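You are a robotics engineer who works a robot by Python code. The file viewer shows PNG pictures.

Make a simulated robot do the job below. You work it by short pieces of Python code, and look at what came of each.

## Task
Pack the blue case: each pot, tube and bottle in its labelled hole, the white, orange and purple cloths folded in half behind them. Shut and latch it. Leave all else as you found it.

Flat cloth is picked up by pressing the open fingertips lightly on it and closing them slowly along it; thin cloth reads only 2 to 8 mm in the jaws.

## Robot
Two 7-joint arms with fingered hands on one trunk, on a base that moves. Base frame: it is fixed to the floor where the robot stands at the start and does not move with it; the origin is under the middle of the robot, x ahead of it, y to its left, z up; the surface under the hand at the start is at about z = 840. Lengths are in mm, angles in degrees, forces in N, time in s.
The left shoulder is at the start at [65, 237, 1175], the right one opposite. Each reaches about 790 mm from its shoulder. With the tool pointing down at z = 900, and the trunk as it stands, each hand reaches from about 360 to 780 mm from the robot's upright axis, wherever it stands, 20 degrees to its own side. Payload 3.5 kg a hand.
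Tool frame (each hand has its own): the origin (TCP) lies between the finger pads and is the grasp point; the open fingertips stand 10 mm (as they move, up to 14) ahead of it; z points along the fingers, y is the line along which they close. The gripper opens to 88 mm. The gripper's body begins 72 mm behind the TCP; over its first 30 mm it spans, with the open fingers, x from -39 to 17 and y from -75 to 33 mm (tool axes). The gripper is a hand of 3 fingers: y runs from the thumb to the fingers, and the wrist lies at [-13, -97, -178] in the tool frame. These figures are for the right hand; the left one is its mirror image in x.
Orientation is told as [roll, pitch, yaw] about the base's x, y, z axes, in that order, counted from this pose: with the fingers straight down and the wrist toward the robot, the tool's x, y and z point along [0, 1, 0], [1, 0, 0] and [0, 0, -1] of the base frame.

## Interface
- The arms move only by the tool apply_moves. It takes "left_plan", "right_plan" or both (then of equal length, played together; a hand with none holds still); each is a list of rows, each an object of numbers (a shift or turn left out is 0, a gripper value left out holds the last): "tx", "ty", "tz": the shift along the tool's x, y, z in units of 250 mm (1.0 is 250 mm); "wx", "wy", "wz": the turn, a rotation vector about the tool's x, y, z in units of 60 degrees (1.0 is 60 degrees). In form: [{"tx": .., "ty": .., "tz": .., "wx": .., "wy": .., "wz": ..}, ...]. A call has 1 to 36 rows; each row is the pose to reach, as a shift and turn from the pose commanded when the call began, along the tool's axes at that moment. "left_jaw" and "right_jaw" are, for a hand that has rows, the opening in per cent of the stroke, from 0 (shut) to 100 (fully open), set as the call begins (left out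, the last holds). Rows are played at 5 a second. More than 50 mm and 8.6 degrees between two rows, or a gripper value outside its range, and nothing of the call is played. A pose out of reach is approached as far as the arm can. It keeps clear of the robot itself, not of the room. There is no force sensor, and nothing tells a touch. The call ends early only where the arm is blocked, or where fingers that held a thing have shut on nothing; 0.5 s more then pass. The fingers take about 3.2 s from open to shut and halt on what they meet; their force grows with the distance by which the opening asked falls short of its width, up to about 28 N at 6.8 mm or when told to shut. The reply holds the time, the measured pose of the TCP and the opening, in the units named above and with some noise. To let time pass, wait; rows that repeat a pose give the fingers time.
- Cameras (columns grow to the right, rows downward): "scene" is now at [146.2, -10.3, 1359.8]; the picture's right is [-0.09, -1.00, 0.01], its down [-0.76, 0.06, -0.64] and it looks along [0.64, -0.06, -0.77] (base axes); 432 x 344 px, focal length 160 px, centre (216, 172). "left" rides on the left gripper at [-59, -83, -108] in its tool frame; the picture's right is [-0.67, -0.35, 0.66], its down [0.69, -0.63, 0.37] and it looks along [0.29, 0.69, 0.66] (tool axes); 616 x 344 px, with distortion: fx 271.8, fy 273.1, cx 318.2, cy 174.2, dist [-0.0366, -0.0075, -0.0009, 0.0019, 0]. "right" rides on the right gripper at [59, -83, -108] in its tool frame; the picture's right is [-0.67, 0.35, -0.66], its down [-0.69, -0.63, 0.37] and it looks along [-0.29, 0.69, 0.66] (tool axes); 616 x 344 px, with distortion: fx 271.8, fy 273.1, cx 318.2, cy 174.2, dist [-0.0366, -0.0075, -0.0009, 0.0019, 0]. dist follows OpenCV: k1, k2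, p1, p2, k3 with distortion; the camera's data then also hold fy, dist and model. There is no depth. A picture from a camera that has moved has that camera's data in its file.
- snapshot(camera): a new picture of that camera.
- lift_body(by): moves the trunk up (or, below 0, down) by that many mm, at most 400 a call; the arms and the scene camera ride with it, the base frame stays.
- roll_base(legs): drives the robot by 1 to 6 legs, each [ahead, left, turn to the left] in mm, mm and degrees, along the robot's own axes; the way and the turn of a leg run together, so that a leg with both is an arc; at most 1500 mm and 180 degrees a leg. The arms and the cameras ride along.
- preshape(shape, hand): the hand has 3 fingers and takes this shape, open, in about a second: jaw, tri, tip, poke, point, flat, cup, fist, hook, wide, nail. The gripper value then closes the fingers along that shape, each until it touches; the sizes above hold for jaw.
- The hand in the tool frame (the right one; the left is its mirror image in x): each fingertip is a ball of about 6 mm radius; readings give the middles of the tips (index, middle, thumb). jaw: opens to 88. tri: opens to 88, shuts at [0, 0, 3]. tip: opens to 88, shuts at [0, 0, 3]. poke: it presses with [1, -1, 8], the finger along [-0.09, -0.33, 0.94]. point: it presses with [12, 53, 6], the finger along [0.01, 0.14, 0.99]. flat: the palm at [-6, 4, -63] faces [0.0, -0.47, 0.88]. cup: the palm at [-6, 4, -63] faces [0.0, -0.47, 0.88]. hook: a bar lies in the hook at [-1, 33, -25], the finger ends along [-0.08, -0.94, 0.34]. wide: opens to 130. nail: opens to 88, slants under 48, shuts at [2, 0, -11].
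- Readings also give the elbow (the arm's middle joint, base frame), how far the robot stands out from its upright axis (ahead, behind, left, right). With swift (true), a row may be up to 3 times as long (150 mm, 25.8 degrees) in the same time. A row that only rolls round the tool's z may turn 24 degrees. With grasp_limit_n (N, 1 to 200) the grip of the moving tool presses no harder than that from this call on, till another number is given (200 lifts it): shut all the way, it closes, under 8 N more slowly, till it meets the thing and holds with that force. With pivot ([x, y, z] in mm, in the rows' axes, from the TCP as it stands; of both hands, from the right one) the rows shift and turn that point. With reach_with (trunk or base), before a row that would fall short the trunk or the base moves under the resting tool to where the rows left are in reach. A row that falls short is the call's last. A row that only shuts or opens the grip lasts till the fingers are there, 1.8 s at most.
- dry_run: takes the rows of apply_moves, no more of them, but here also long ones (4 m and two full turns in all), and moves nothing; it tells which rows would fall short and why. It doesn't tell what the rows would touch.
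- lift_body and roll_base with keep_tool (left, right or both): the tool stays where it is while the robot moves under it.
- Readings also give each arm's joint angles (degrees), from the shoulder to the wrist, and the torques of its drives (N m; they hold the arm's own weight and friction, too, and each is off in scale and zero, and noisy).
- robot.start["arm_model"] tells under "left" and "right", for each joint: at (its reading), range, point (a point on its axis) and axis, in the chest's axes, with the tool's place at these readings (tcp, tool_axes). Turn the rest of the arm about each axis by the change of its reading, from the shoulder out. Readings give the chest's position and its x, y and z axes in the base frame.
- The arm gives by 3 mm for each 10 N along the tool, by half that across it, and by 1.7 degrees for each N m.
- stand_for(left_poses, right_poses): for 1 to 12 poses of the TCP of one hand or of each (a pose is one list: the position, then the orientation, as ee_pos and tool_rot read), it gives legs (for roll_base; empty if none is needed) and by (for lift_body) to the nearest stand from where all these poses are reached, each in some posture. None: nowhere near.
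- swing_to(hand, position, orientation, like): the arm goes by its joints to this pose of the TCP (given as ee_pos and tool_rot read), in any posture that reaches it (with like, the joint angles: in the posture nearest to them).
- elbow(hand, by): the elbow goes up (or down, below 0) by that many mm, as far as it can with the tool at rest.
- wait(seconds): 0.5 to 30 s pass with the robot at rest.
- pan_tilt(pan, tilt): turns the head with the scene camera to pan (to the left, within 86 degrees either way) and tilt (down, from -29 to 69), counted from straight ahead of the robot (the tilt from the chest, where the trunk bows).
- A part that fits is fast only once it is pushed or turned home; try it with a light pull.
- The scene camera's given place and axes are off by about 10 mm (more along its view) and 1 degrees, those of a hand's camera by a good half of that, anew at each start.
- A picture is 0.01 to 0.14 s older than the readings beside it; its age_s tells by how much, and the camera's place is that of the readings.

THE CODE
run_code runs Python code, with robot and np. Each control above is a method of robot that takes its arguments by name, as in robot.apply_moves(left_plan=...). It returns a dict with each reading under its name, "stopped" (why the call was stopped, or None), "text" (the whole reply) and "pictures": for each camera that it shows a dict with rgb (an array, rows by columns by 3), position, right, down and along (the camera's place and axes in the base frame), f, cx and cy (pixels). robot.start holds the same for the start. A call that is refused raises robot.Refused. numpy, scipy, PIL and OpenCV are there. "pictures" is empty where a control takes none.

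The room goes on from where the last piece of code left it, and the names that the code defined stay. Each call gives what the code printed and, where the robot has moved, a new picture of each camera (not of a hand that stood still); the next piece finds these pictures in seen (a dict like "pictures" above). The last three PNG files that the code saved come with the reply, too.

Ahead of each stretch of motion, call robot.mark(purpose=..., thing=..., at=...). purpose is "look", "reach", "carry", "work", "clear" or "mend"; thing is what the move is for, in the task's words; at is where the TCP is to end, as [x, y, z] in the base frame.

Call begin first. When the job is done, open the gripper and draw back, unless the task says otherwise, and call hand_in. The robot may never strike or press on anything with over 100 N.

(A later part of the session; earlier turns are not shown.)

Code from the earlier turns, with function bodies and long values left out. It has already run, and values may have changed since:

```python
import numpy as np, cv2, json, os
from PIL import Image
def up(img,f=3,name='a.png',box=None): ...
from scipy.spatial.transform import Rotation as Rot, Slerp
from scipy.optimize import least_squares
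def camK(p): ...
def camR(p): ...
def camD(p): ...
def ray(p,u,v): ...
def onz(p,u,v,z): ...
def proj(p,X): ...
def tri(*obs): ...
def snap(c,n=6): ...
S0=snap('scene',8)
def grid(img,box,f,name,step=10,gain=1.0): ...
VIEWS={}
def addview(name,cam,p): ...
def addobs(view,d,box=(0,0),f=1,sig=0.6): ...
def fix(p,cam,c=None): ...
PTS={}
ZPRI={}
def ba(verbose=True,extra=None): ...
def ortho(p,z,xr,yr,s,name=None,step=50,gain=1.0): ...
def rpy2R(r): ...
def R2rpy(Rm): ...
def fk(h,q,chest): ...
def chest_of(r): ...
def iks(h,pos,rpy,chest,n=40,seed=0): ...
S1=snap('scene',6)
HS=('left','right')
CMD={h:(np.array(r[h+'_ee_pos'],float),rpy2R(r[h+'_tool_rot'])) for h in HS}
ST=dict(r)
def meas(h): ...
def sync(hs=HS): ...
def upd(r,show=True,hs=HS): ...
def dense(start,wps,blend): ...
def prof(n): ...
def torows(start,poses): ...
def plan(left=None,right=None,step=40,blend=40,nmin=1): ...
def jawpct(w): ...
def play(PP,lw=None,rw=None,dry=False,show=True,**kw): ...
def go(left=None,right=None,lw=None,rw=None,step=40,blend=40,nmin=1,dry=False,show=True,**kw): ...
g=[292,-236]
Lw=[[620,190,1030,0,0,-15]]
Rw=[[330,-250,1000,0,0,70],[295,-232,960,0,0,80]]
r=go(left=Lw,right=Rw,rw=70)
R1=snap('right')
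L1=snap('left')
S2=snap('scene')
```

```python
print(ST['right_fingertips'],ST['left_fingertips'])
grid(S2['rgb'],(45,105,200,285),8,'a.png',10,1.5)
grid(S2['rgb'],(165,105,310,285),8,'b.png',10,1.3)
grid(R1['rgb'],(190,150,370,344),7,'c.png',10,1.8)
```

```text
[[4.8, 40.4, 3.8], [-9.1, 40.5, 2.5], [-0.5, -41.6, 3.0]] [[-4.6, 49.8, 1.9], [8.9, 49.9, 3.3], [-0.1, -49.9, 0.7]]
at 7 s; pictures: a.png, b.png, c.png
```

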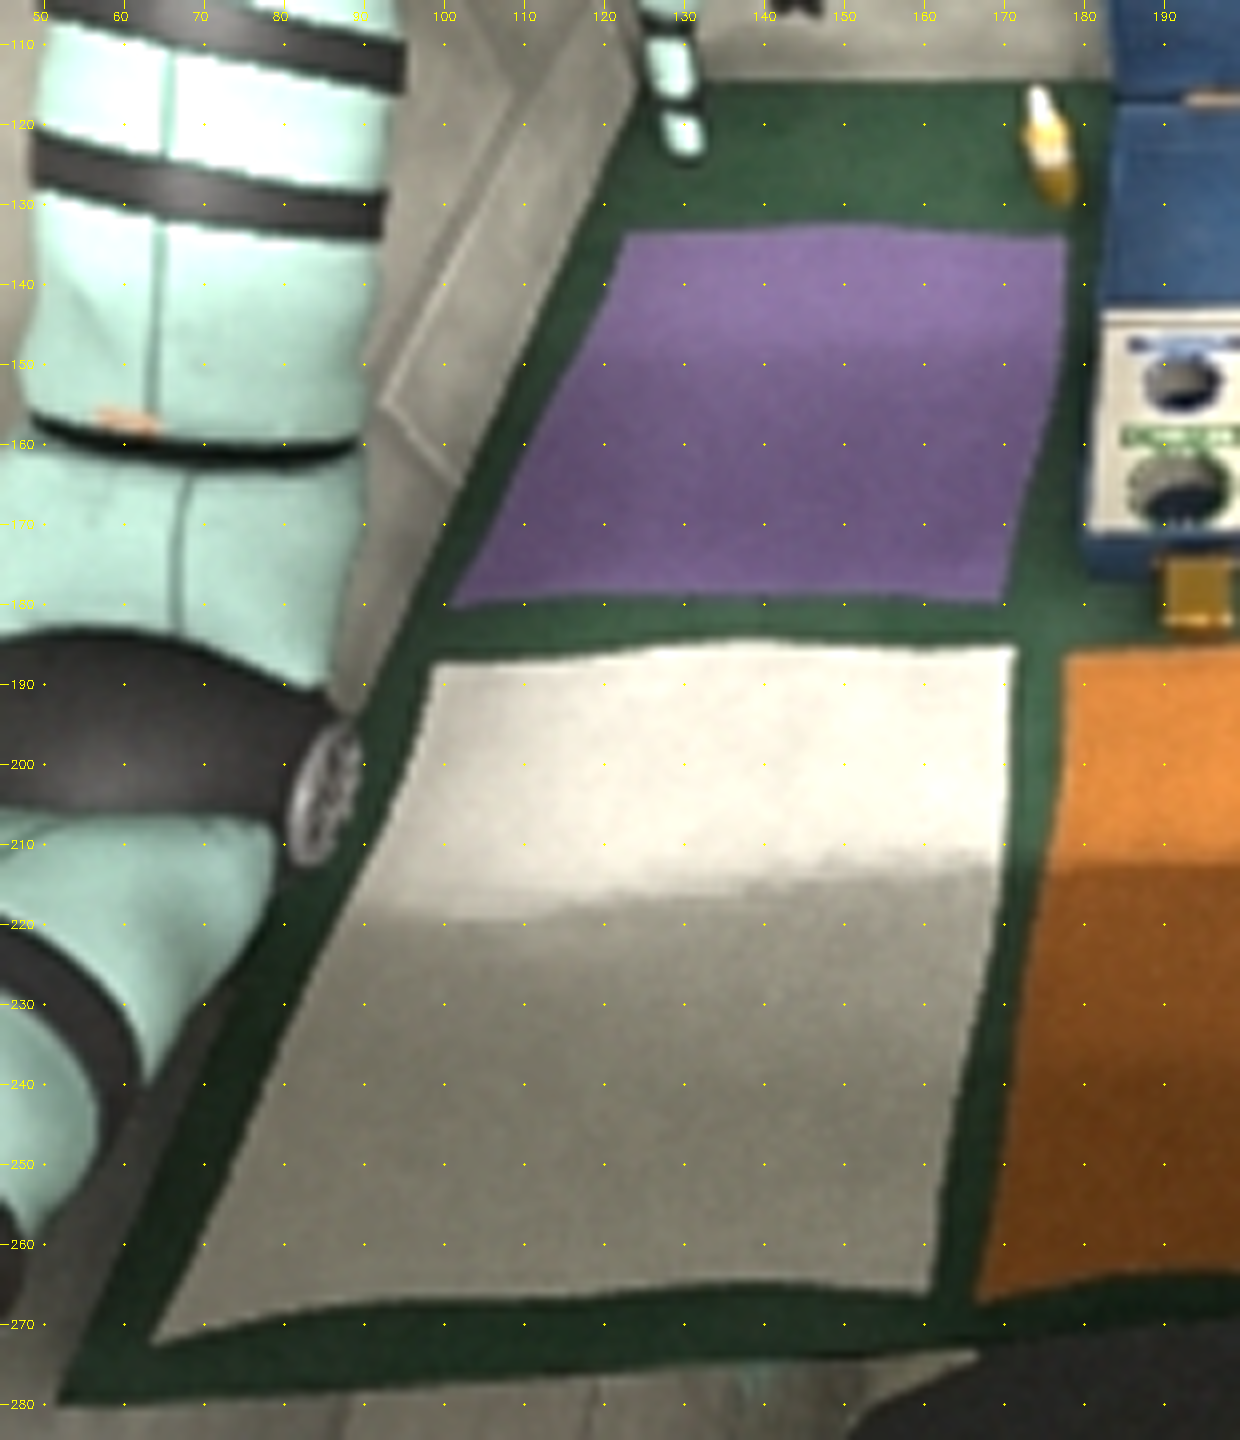

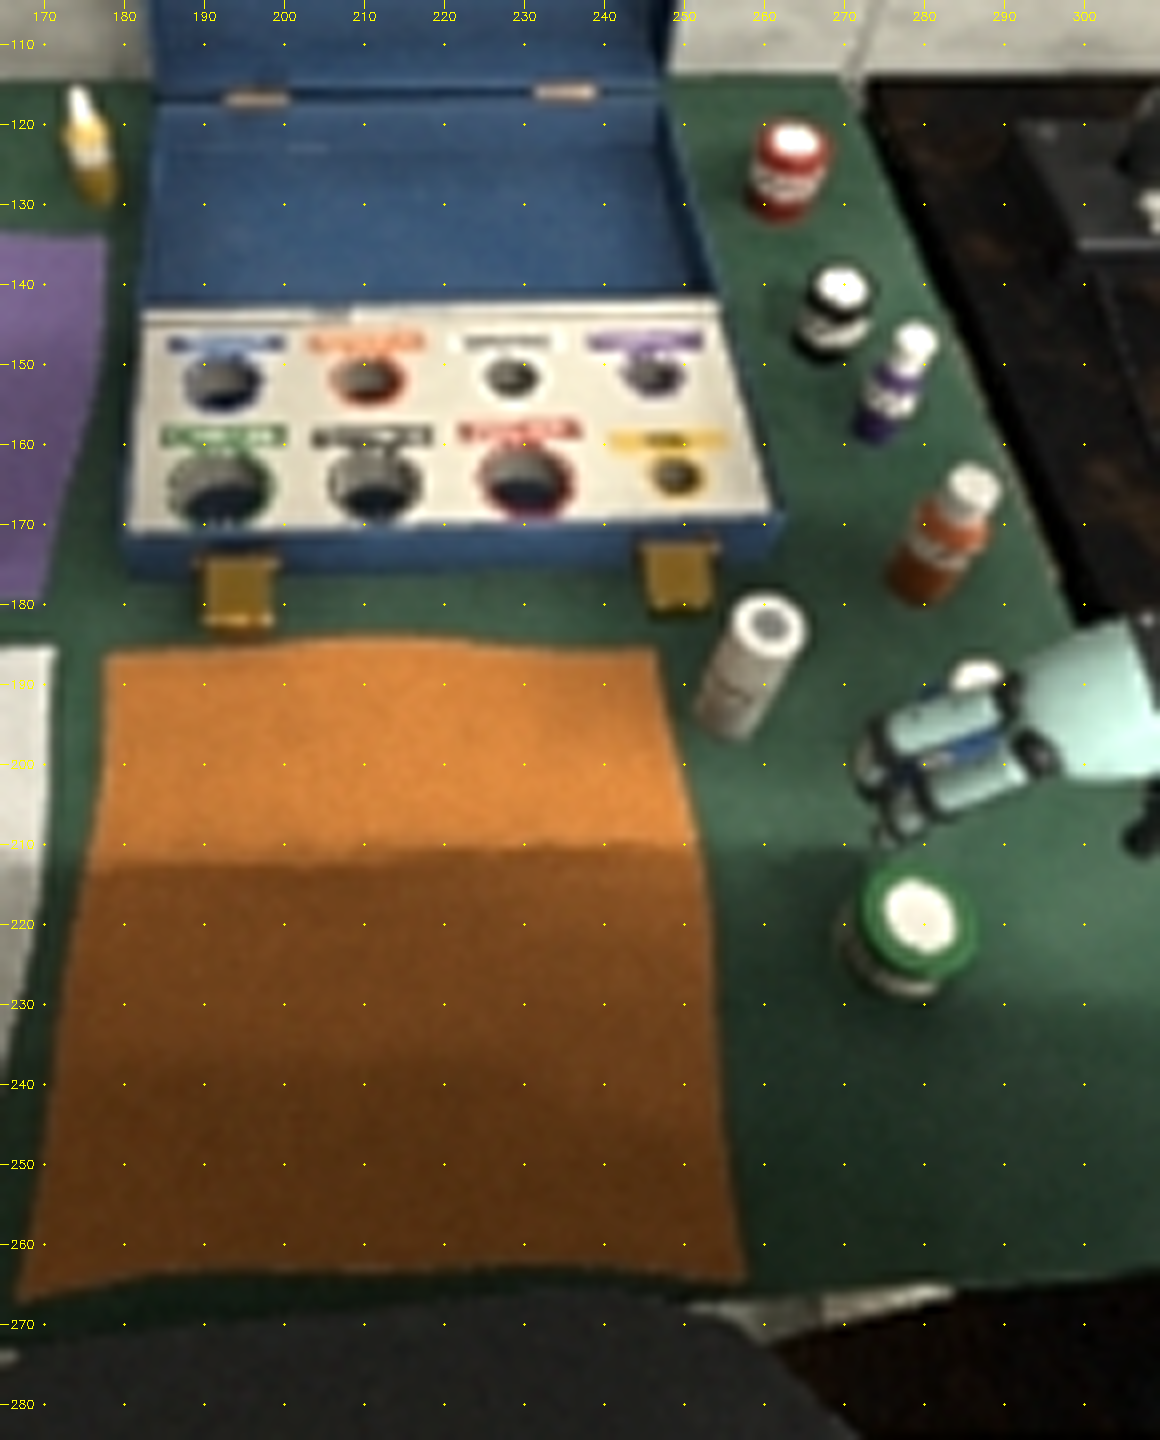

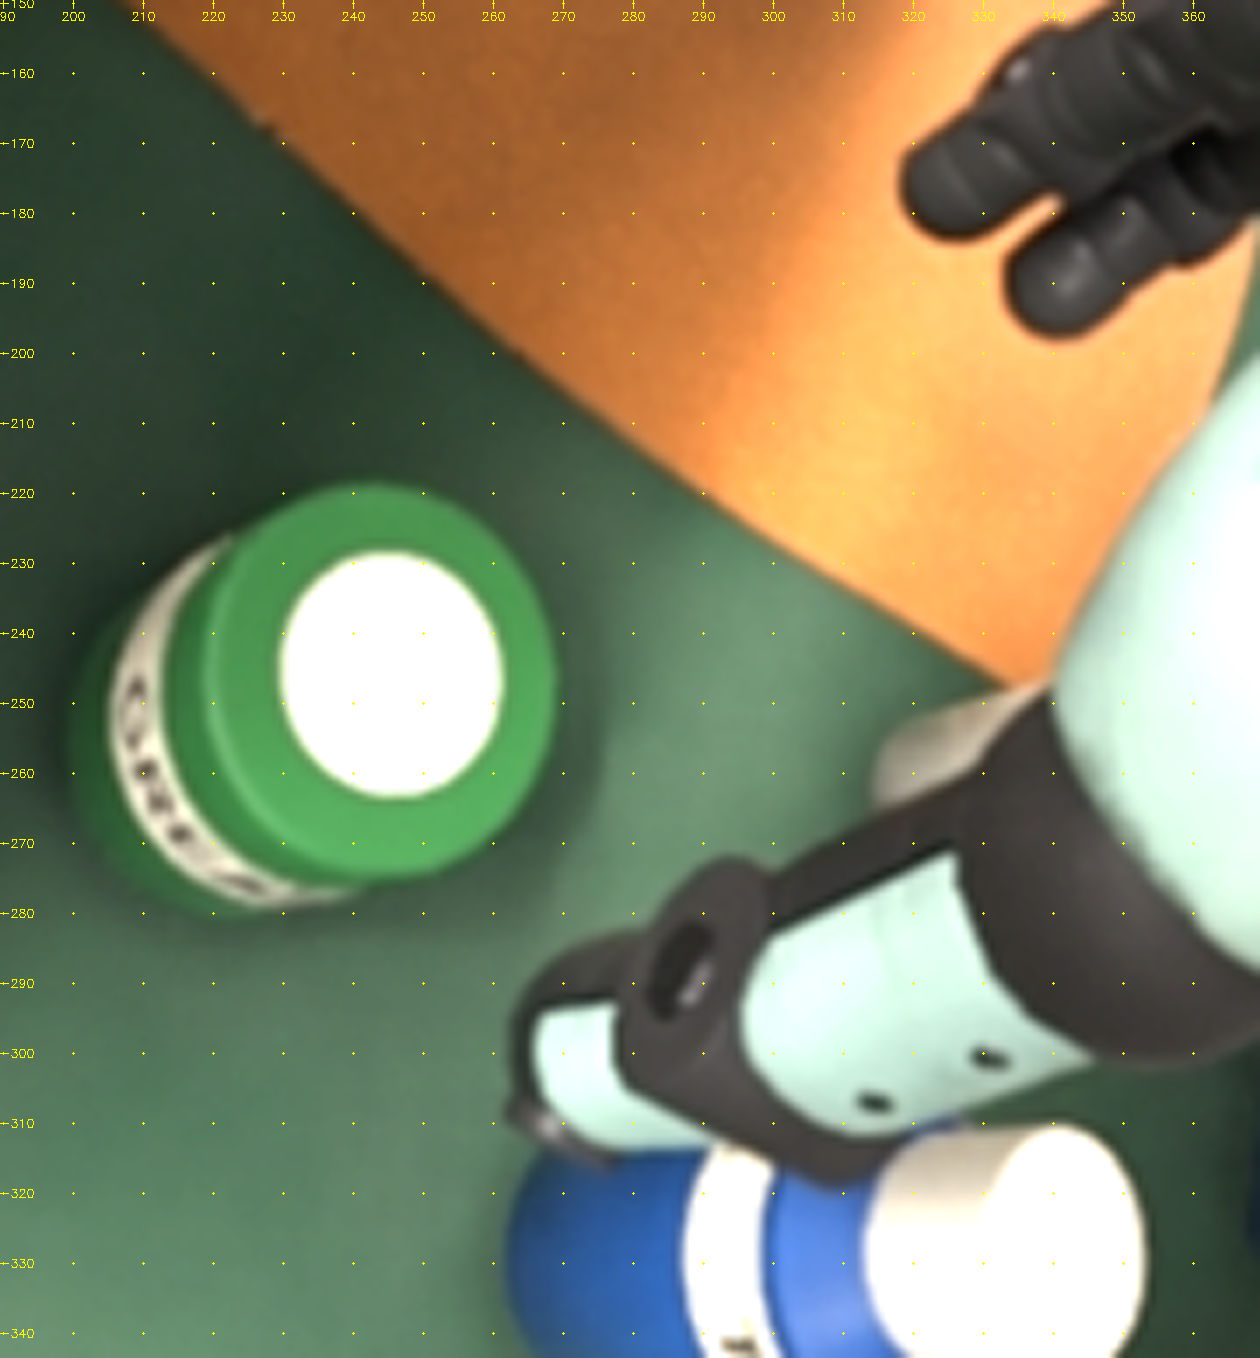

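```python
addobs('S2',dict(pFL=(625,233),pFR=(1068,236),pNL=(448,607),pNR=(1005,602),wFL=(432,663),wFR=(1017,647),wNL=(150,1346),wNR=(931,1296),oFL=(1063,655),oNL=(974,1304),t_oil=(1037,88)),(45,105),8,0.45)
addobs('S2',dict(h_track=(222,382),h_wheels=(367,379),h_swabs=(512,377),h_contact=(653,374),h_grease=(221,488),h_graphite=(374,484),h_polish=(526,480),h_oil=(676,477),t_red=(795,139),t_black=(841,286),t_purple=(916,338),t_orange=(974,484),t_white=(768,624),t_green=(919,915),hingeR=(565,92),hingeL=(257,99),oFR=(656,650),oNR=(747,1283)),(165,105),8,0.35)
addobs('S0',dict(t_green=(1093,1105)),(160,115),9,.35); addobs('S1',dict(t_green=(748,1197)),(0,0),4,.5)
addobs('R1',dict(t_green=(391,674),t_blue=(1066,1254)),(190,150),7,.4)
addobs('R1',dict(oNR=(485,344),oNL=(810,66),wNR=(827,61),wFR=(1137,382),wFL=(1169,196),h_oil=(1224,893),h_contact=(1311,953),pNL=(1190,222)),(0,0),3,.7)
addobs('L1',dict(h_track=(1285,533),hingeL=(588,267),t_oil=(440,489),pFR=(645,609),pFL=(212,1163)),(250,0),4,.6)
# fingertips seen by the right hand's own camera
FT=[]
def addft(view,h,idx,uv):
    p,Rm=meas(h); FT.append((view,p+Rm@np.array(ST[h+'_fingertips'][idx]),np.array(uv)))
addft('R1','right',0,(958/7+189.5,184/7+149.5)); addft('R1','right',1,(1060/7+189.5,286/7+149.5))
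addft('L1','left',0,(233/4+249.5,657/4-.5)); addft('L1','left',1,(183/4+249.5,716/4-.5))
def extra(P,C):
    out=[]
    for v,X,uv in FT:
        cam,p=VIEWS[v]; out+=list((proj(fix(p,cam,C[cam]),X)[0]-uv)/1.5)
    zs=[P[k][2] for k in P if len(k)==3 and k[0] in 'opw']; out+=list((np.array(zs)-np.mean(zs))/1.5)
    return np.array(out)
for v,X,uv in FT: print(v,proj(VIEWS[v][1],X)[0]-uv)
ba(extra=extra)
for v,X,uv in FT: print(v,proj(fix(VIEWS[v][1],VIEWS[v][0]),X)[0]-uv)
```

```text
R1 [ 0.4 -1.9]
R1 [ 1.2 -2.7]
L1 [-5.5  1.5]
L1 [-4.5  1.3]
scene [-2.08, -2.53, 9.57, 0.45, 1.15, -0.53]
left [-3.64, 1.96, -10.58, 0.13, 0.28, 0.65]
right [0.57, -1.49, -3.08, 0.05, -0.06, 0.49]
h_track [587.4  32.  870.8] sd [1.6 1.1 1.6]
h_wheels [585.3 -40.2 870.8] sd [1.6 1.1 1.6]
h_swabs [ 583.3 -112.1  870.8] sd [1.6 1.  1.6]
h_contact [ 580.6 -184.6  870.8] sd [1.5 0.9 1.6]
h_grease [520.5  33.9 870.8] sd [1.6 1.1 1.6]
h_graphite [519.1 -38.3 870.8] sd [1.5 1.  1.6]
h_polish [ 516.2 -110.1  870.8] sd [1.4 0.9 1.6]
h_oil [ 514.3 -182.5  870.8] sd [1.3 0.8 1.6]
t_red [ 744.5 -299.5  884.9] sd [5.4 2.1 4.3]
t_black [ 626.1 -293.8  882.4] sd [3.7 1.6 3.9]
t_purple [ 562.2 -303.7  907.4] sd [2.9 1.5 3.6]
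t_orange [ 466.6 -295.9  915.8] sd [1.6 1.1 2.9]
t_white [ 400.9 -186.4  919.4] sd [1.  0.8 1.9]
t_blue [ 365.8 -261.3  921. ] sd [0.8 0.6 1.4]
t_oil [771.4 107.7 912.5] sd [3.1 1.3 2.7]
hingeR [ 802.4 -174.6  879.2] sd [3.4 1.4 2.7]
hingeL [805.1   9.5 880.7] sd [2.9 1.4 2.5]
oFR [ 437.  -162.2  841.4] sd [1.1 0.9 1.9]
pFR [733.4 100.8 841.5] sd [2.3 1.4 2.2]
cFR [ 484.4 -225.1  875.9] sd [3.4 1.1 7.6]
cFL [493.9  76.1 875. ] sd [1.8 1.8 7.2]
pFL [750.8 349.4 841.2] sd [3.1 2.8 2.4]
pNL [497.2 367.6 841. ] sd [2.7 3.1 2.4]
wFL [466.8 364.9 841.8] sd [2.6 3.1 2.4]
wFR [457.1 110.2 841.5] sd [2.1 2.1 2.2]
wNR [204.1 121.5 841.4] sd [1.4 2.  2.1]
oNL [200.1 106.8 841.1] sd [1.4 2.  2.1]
t_green [ 292.7 -226.5  881.2] sd [0.8 0.8 1.6]
oNR [ 184.1 -143.3  841.1] sd [1.  1.2 1.8]
rms 0.2347375416813871 []
R1 [-0.3  0.5]
R1 [ 0.3 -0.6]
L1 [-0.8 -0. ]
L1 [ 0.7 -0.9]
at 7 s; pictures: none, as the robot has not moved
```

```python
for k in PTS:
    if len(k)==3 and k[0] in 'opw': ZPRI[k]=(841.3,3)
def V(n): return fix(VIEWS[n][1],VIEWS[n][0])
a=ortho(V('R0'),870.8,(470,640),(-240,10),5,'a.png',10,1.1)
b=ortho(V('L0'),870.8,(470,640),(-160,90),5,'b.png',10,1.4)
ims=[]
for v,k in[('R1','t_green'),('R0','t_blue'),('R0','t_white'),('R0','t_orange'),('R0','t_purple'),('R0','t_black'),('R0','t_red'),('L1','t_oil')]:
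    x,y,z=PTS[k]; ortho(V(v),z,(x-35,x+35),(y-35,y+35),5,'t.png',10,1.5); ims.append(np.array(Image.open('t.png'))[:350,:350])
os.remove('t.png')
Image.fromarray(np.vstack([np.hstack(ims[:4]),np.hstack(ims[4:])])).save('c.png')
```

```text
at 7 s; pictures: a.png, b.png, c.png
```

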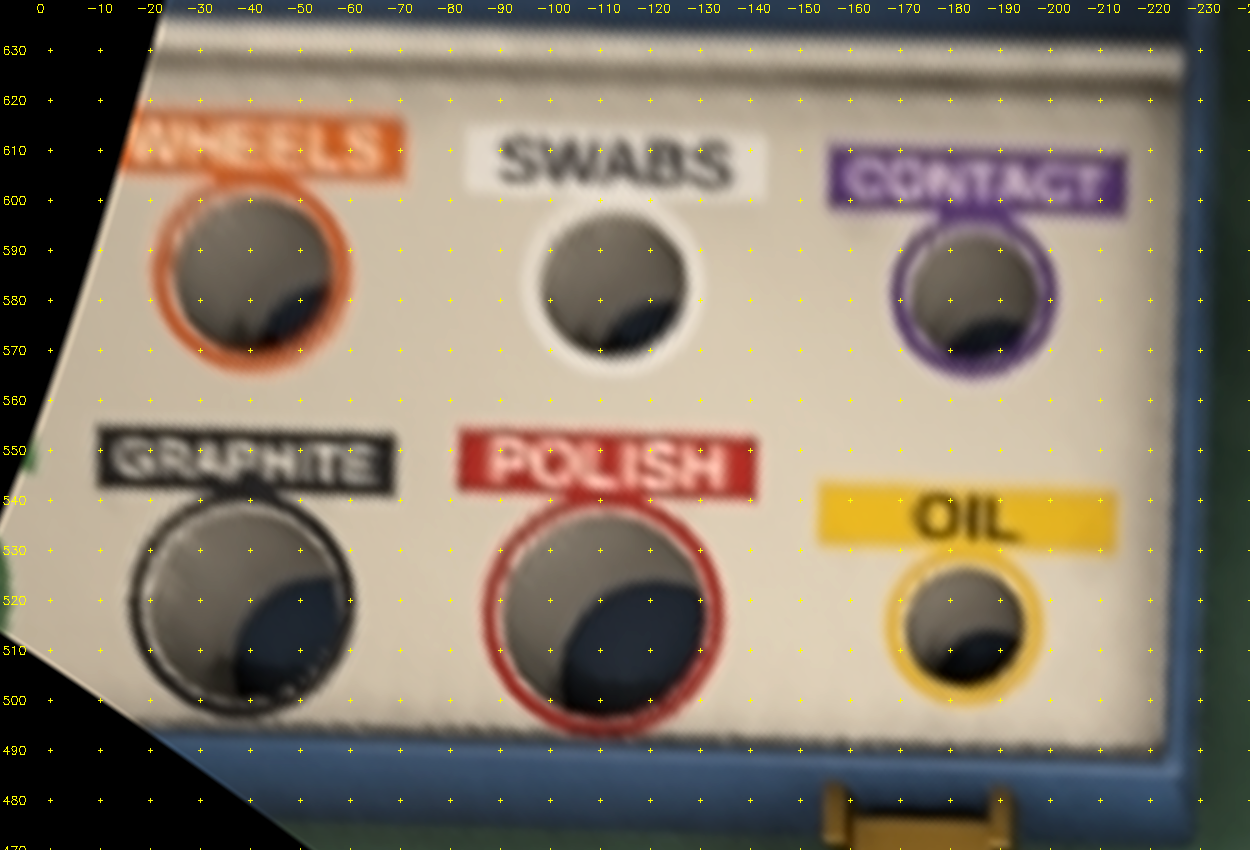

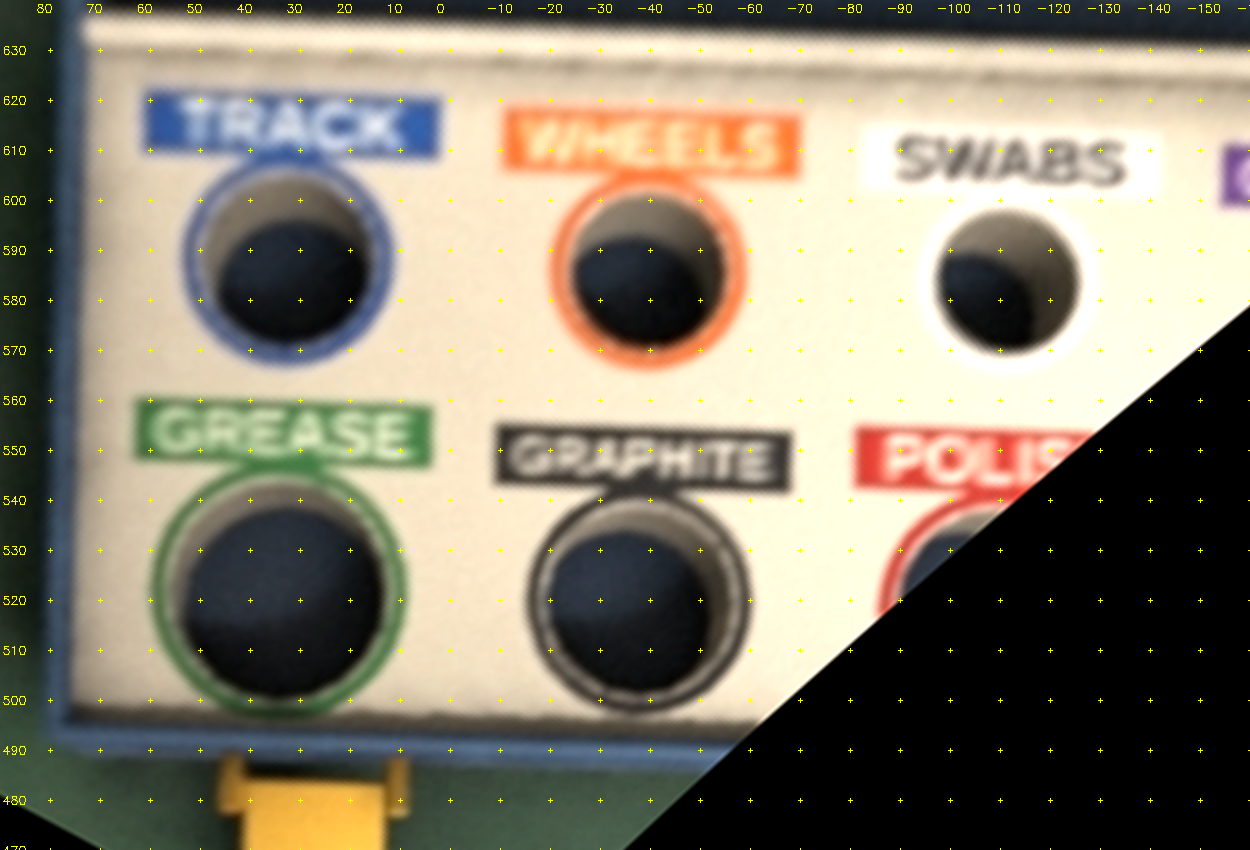

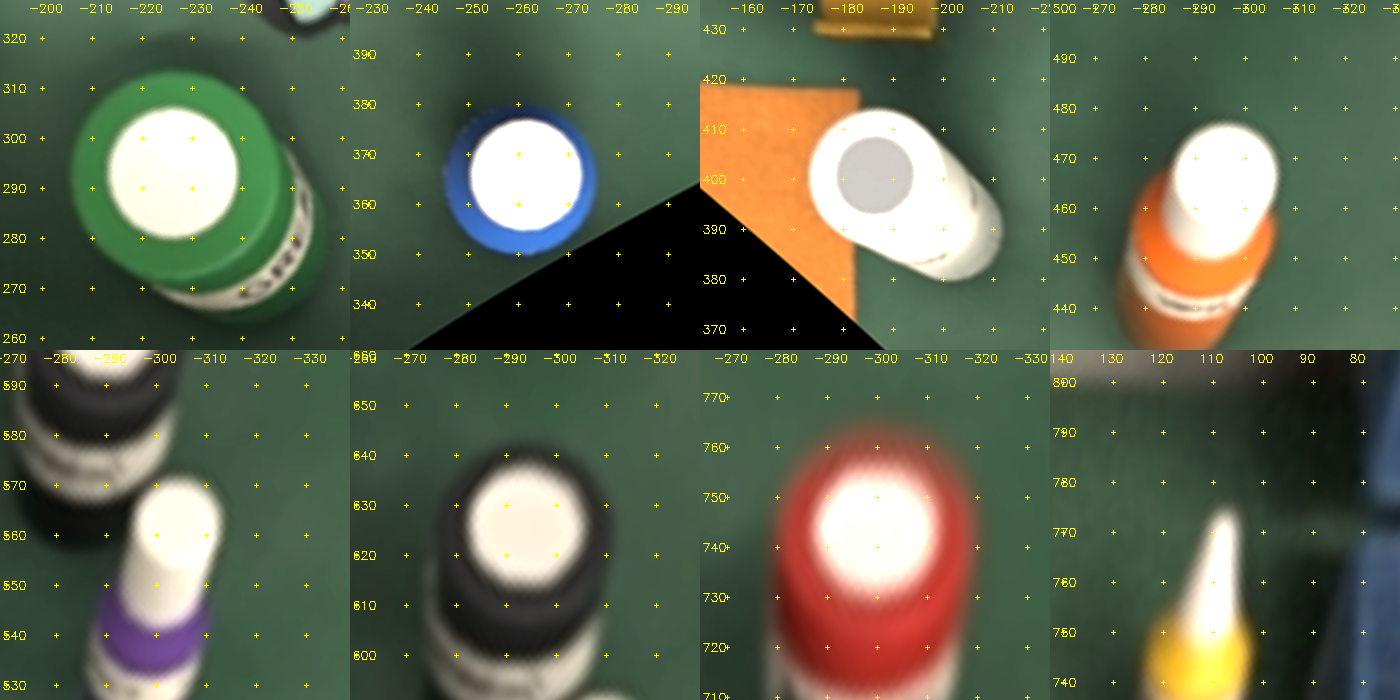

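```python
def tcp_for(c,rpy,off=(-1.5,0,0)): return np.r_[np.array(c,float)-rpy2R(rpy)@np.array(off,float),rpy]
def grip(h,w=0,lim=10,n=2,show=True):
    r=play({h:[CMD[h]]*n},**{h[0]+'w':w},grasp_limit_n=lim,show=show); print('tips',ST[h+'_fingertips']); return r
def bias(h): return meas(h)[0]-CMD[h][0]
T=tcp_for([292.7,-226.5,878],[0,0,80]); T[:3]-=bias('right')
robot.mark(purpose='reach',thing='green grease pot',at=T[:3].tolist())
go(right=[T+[0,0,45,0,0,0],T],rw=56,step=25)
R2=snap('right');addview('R2','right',R2)
grid(R2['rgb'],(190,120,400,344),6,'a.png',10,1.6)
print(ST['right_fingertips'],proj(V('R2'),PTS['t_green']))
```

```text
t 8.4 stopped None ["right joints allow a turn about the tool's z of: [20.0, -210.0]"] base [-1.4, -0.5, 0.1] chest [8.5, -0.6, 1168.4] out [680.0, 230.0, 360.0, 510.0]
  right [290.4, -226.1, 878.2] [0.1, 0.0, 80.1] w 57.4 elb [50.0, -436.0, 934.0] q [1, 40, 3, 136, 113, -114, -4] err [-1.4  0.9  1.1]
[[4.8, 34.2, 3.4], [-8.6, 34.7, 3.9], [0.6, -35.0, 3.0]] [[319.  228.1]]
at 8 s; pictures: scene, right, a.png
```

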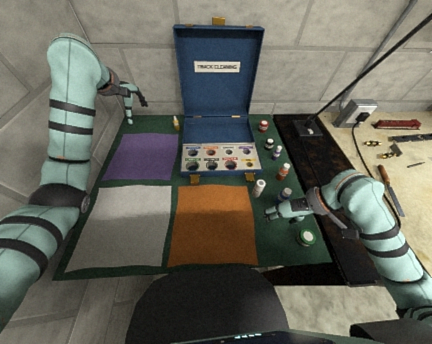

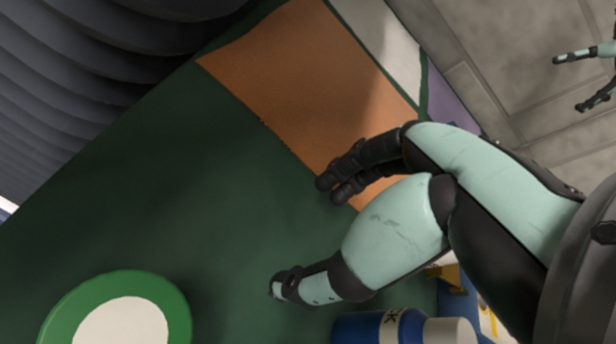

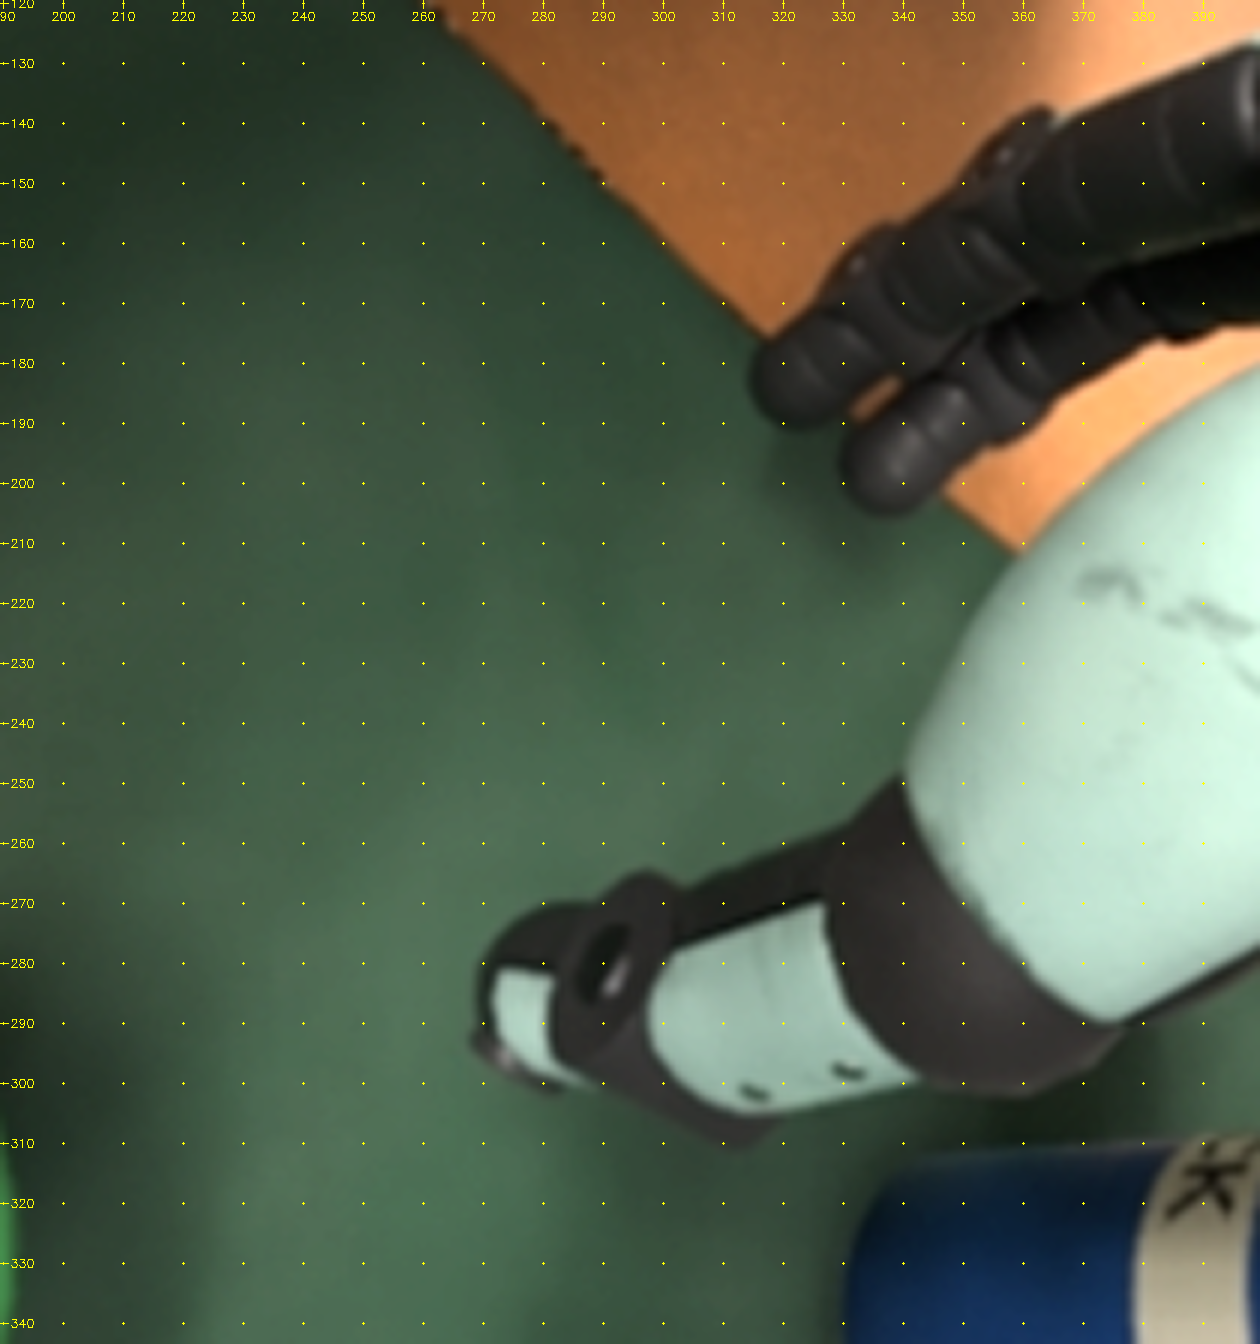

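```python
S3=snap('scene');addview('S3','scene',S3)
grid(S3['rgb'],(165,105,345,285),7,'a.png',10,1.2)
ortho(V('R2'),881.2,(200,300),(-350,-250),8,'b.png',10,1.3)
for k in PTS:
    if k.startswith('t_'): print(k,(proj(V('S3'),PTS[k])[0]-[164.5,104.5])*7)
L2=snap('left');print(np.abs(L2['rgb'].astype(int)-L1['rgb']).mean())
```

```text
t_red [697.3 121.1]
t_black [738.6 248.9]
t_purple [802.7 295.1]
t_orange [854.4 422.5]
t_white [675.  544.2]
t_blue [862.4 599.9]
t_oil [68.1 77. ]
t_green [806.7 800.6]
1.5510215317628109
at 8 s; pictures: a.png, b.png
```

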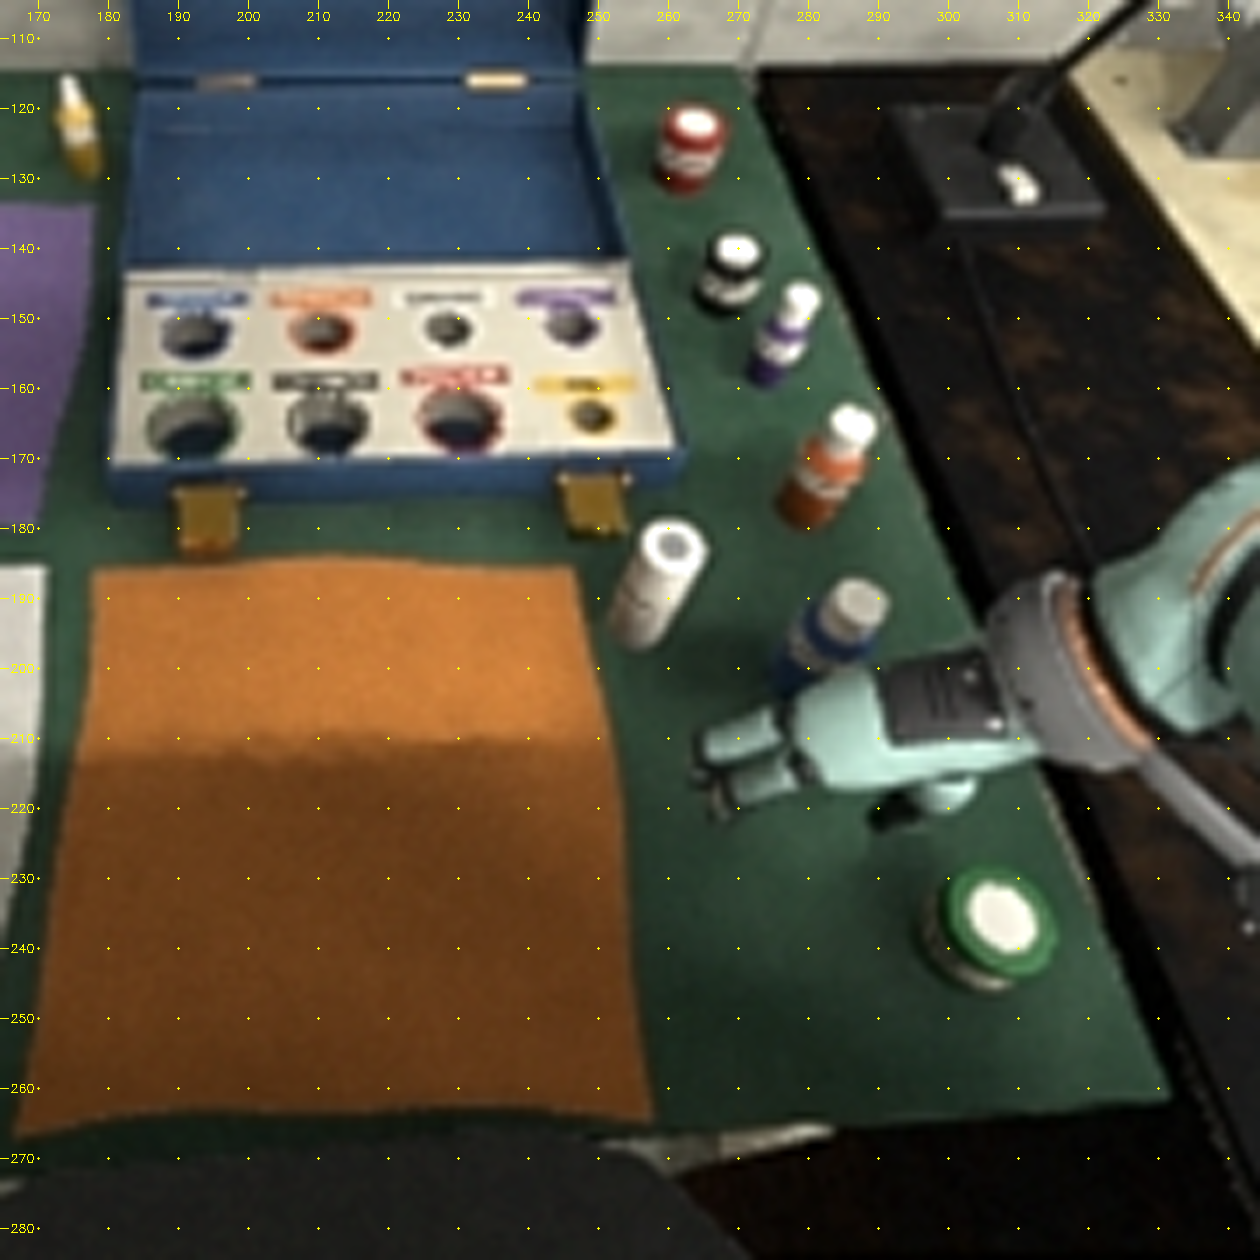

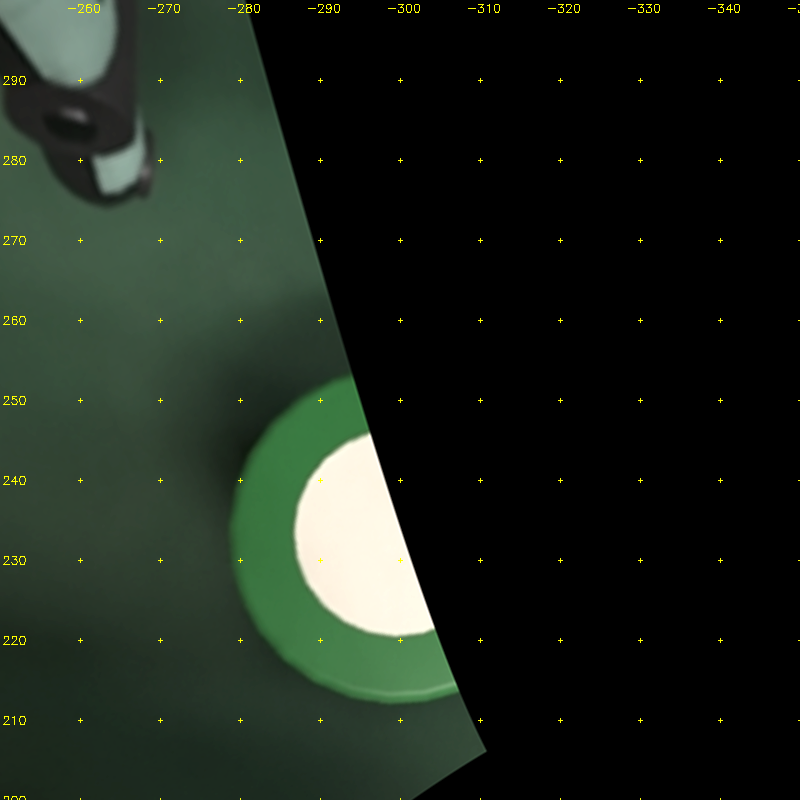

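```python
print(onz(V('S3'),1002/7+164.5,917/7+104.5,881.2))
T=tcp_for([233.6,-299.7,878],[0,0,80]); T[:3]-=bias('right')
c=CMD['right'][0]
W=[[c[0],c[1],925],[T[0],T[1],925],T]
go(right=W,dry=True,step=25,blend=20)
robot.mark(purpose='mend',thing='green grease pot',at=T[:3].tolist())
go(right=W,step=25,blend=20,rw=60)
R3=snap('right');addview('R3','right',R3)
grid(R3['rgb'],(190,120,400,344),6,'a.png',10,1.6)
print(ST['right_fingertips'],proj(V('R3'),[233.6,-299.7,881.2]))
```

```text
[ 239.6 -290.9  881.2]
['every row is in reach']
t 10.6 stopped None ["right joints allow a turn about the tool's z of: [20.0, -160.0]"] base [-1.4, -0.5, 0.1] chest [7.8, -0.8, 1168.6] out [680.0, 230.0, 360.0, 520.0]
  right [232.1, -299.4, 878.3] [0.0, 0.0, 80.0] w 61.2 elb [-39.0, -442.0, 955.0] q [-17, 40, 21, 138, 125, -118, -16] err [-1.4  1.   1.4]
[[5.5, 36.7, 4.2], [-8.6, 35.4, 3.2], [0.4, -36.0, 2.9]] [[318.2 227.2]]
at 11 s; pictures: scene, right, a.png
```

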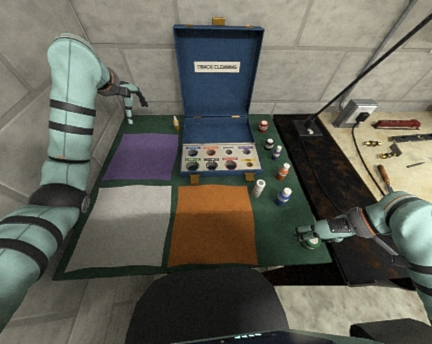

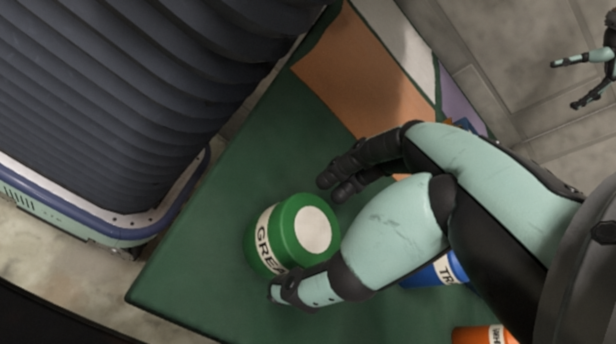

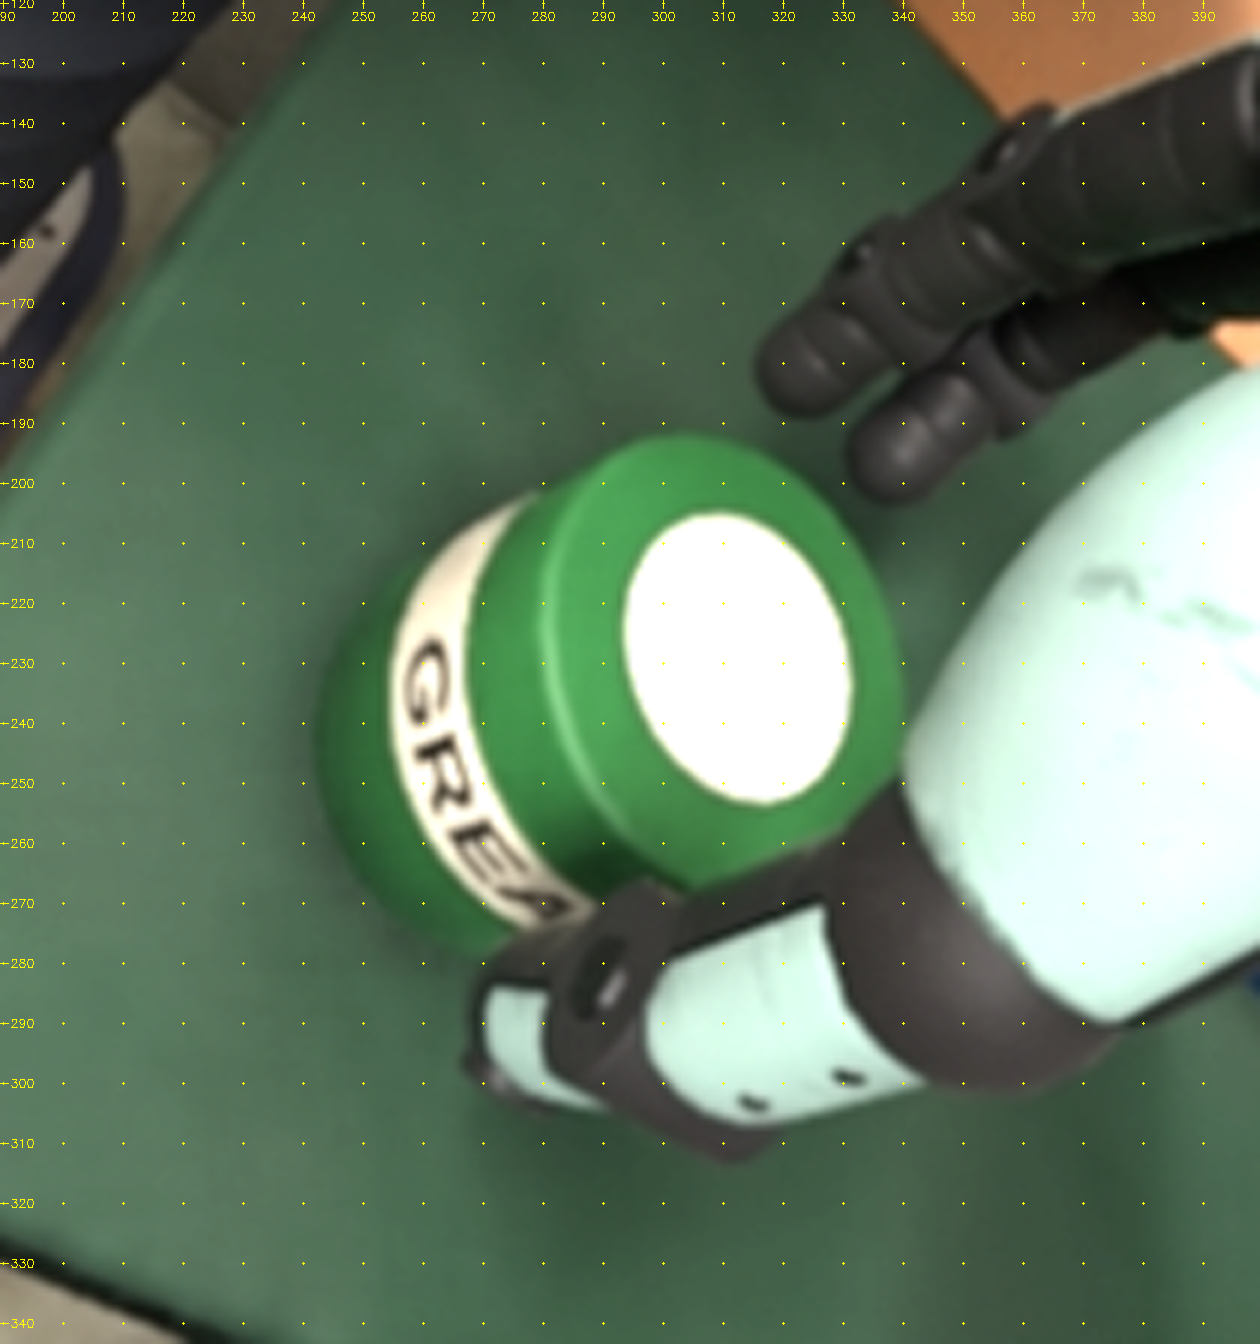

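```python
def edgepts(p,c,rad,z,sign=1,n=48,span=3.5,chan=None,mask=None):
    """radial edge search around a circle (centre c, radius rad) on plane z; returns pixel edge points and strengths"""
    img=p['rgb'].astype(np.float32); g=img.mean(2) if chan is None else chan(img)
    out=[]
    for a in np.linspace(0,2*np.pi,n,endpoint=False):
        rr=np.arange(rad-span,rad+span,.1); X=np.stack([c[0]+rr*np.cos(a),c[1]+rr*np.sin(a),np.full_like(rr,z)],1)
        uv=proj(p,X)
        if uv.min()<1 or uv[:,0].max()>g.shape[1]-2 or uv[:,1].max()>g.shape[0]-2: continue
        val=cv2.remap(g,uv[:,0].astype(np.float32)[None],uv[:,1].astype(np.float32)[None],cv2.INTER_CUBIC)[0]
        d=-sign*np.gradient(cv2.GaussianBlur(val[None],(0,0),2.5)[0]); i=int(np.argmax(d))
        if 3<i<len(rr)-4: out.append((uv[i][0],uv[i][1],d[i],a))
    return np.array(out)
def fitcirc(p,E,z,c,rad,fixr=False):
    P=np.array([onz(p,u,v,z)[:2] for u,v,_,_ in E])
    f=lambda x:np.linalg.norm(P-x[:2],axis=1)-(rad if fixr else x[2])
    s=least_squares(f,[c[0],c[1],rad],loss='cauchy',f_scale=.25); e=f(s.x)
    return s.x,np.median(np.abs(e)),int((np.abs(e)<.5).sum())
def circ(p,c,rad,z,sign=1,span=3.5,fixr=False,**kw):
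    c=np.array(c[:2],float); rr=rad
    for sp in(span,span,1.5):
        E=edgepts(p,c,rr,z,sign,span=sp,**kw); E=E[E[:,2]>.35*np.percentile(E[:,2],75)]
        x,m,n=fitcirc(p,E,z,c,rr,fixr); c=x[:2]; rr=x[2]
    return x,round(m,2),n
for z in(877,879,881.2,883):
    print(z,'R1',circ(V('R1'),(292.7,-226.5),13,z),'R2',circ(V('R2'),(233.6,-299.7),13,z),'R3',circ(V('R3'),(232,-301),13,z,span=5))
S4=snap('scene');addview('S4','scene',S4);grid(S4['rgb'],(260,195,380,275),9,'a.png',10,1.2)
print(proj(V('S4'),[233.6,-299.7,881.2]),proj(V('S3'),[233.6,-299.7,881.2]),1002/7+164.5,917/7+104.5)
```

```text
877 R1 (array([ 294.7, -224.3,   13.1]), np.float64(0.06), 48) R2 (array([ 234.1, -299.6,   13.3]), np.float64(0.01), 24) R3 (array([ 233.7, -299.3,   13.4]), np.float64(0.02), 48)
879 R1 (array([ 294. , -225.1,   13. ]), np.float64(0.09), 48) R2 (array([ 233.8, -299.7,   13.1]), np.float64(0.02), 24) R3 (array([ 232.3, -300.6,   13.1]), np.float64(0.02), 48)
881.2 R1 (array([ 293.1, -226. ,   12.8]), np.float64(0.08), 48) R2 (array([ 233.4, -299.6,   12.8]), np.float64(0.03), 24) R3 (array([ 230.9, -302.1,   12.9]), np.float64(0.02), 48)
883 R1 (array([ 292.5, -226.7,   12.7]), np.float64(0.07), 48) R2 (array([ 233.2, -299.6,   12.6]), np.float64(0.03), 24) R3 (array([ 229.7, -303.2,   12.7]), np.float64(0.04), 48)
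[[311.4 237.3]] [[311.5 237.5]] 307.6428571428571 235.5
at 11 s; pictures: a.png
```

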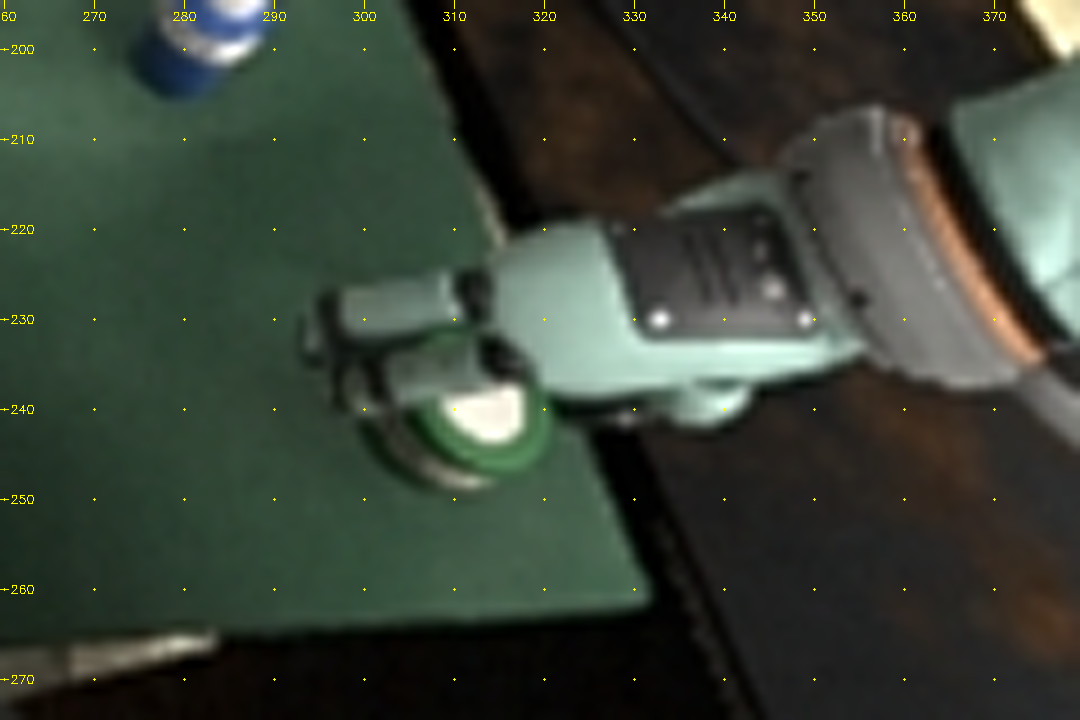

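```python
T=tcp_for([231.2,-301.8,877.5],[0,0,80]); T[:3]-=bias('right')
robot.mark(purpose='reach',thing='green grease pot',at=T[:3].tolist())
go(right=[T],rw=0,nmin=2,grasp_limit_n=10)
print(ST['right_fingertips'])
R4=snap('right')
grid(R4['rgb'],(190,120,400,344),6,'a.png',10,1.6)
print(circ(fix(R4,'right'),(231,-302),13,881.2))
```

```text
t 11.4 stopped None ["right joints allow a turn about the tool's z of: [20.0, -160.0]"] base [-1.4, -0.5, 0.1] chest [7.8, -0.8, 1168.6] out [680.0, 230.0, 360.0, 510.0]
  right [230.2, -302.1, 877.3] [0.0, 0.0, 80.0] w 46.8 elb [-42.0, -442.0, 956.0] q [-17, 40, 22, 138, 125, -118, -17] err [-1.   0.4  1.2]
[[4.7, 28.3, 4.2], [-9.0, 25.7, 2.7], [-0.6, -30.8, 3.2]]
(array([ 231. , -302.2,   12.9]), np.float64(0.04), 48)
at 12 s; pictures: scene, right, a.png
```

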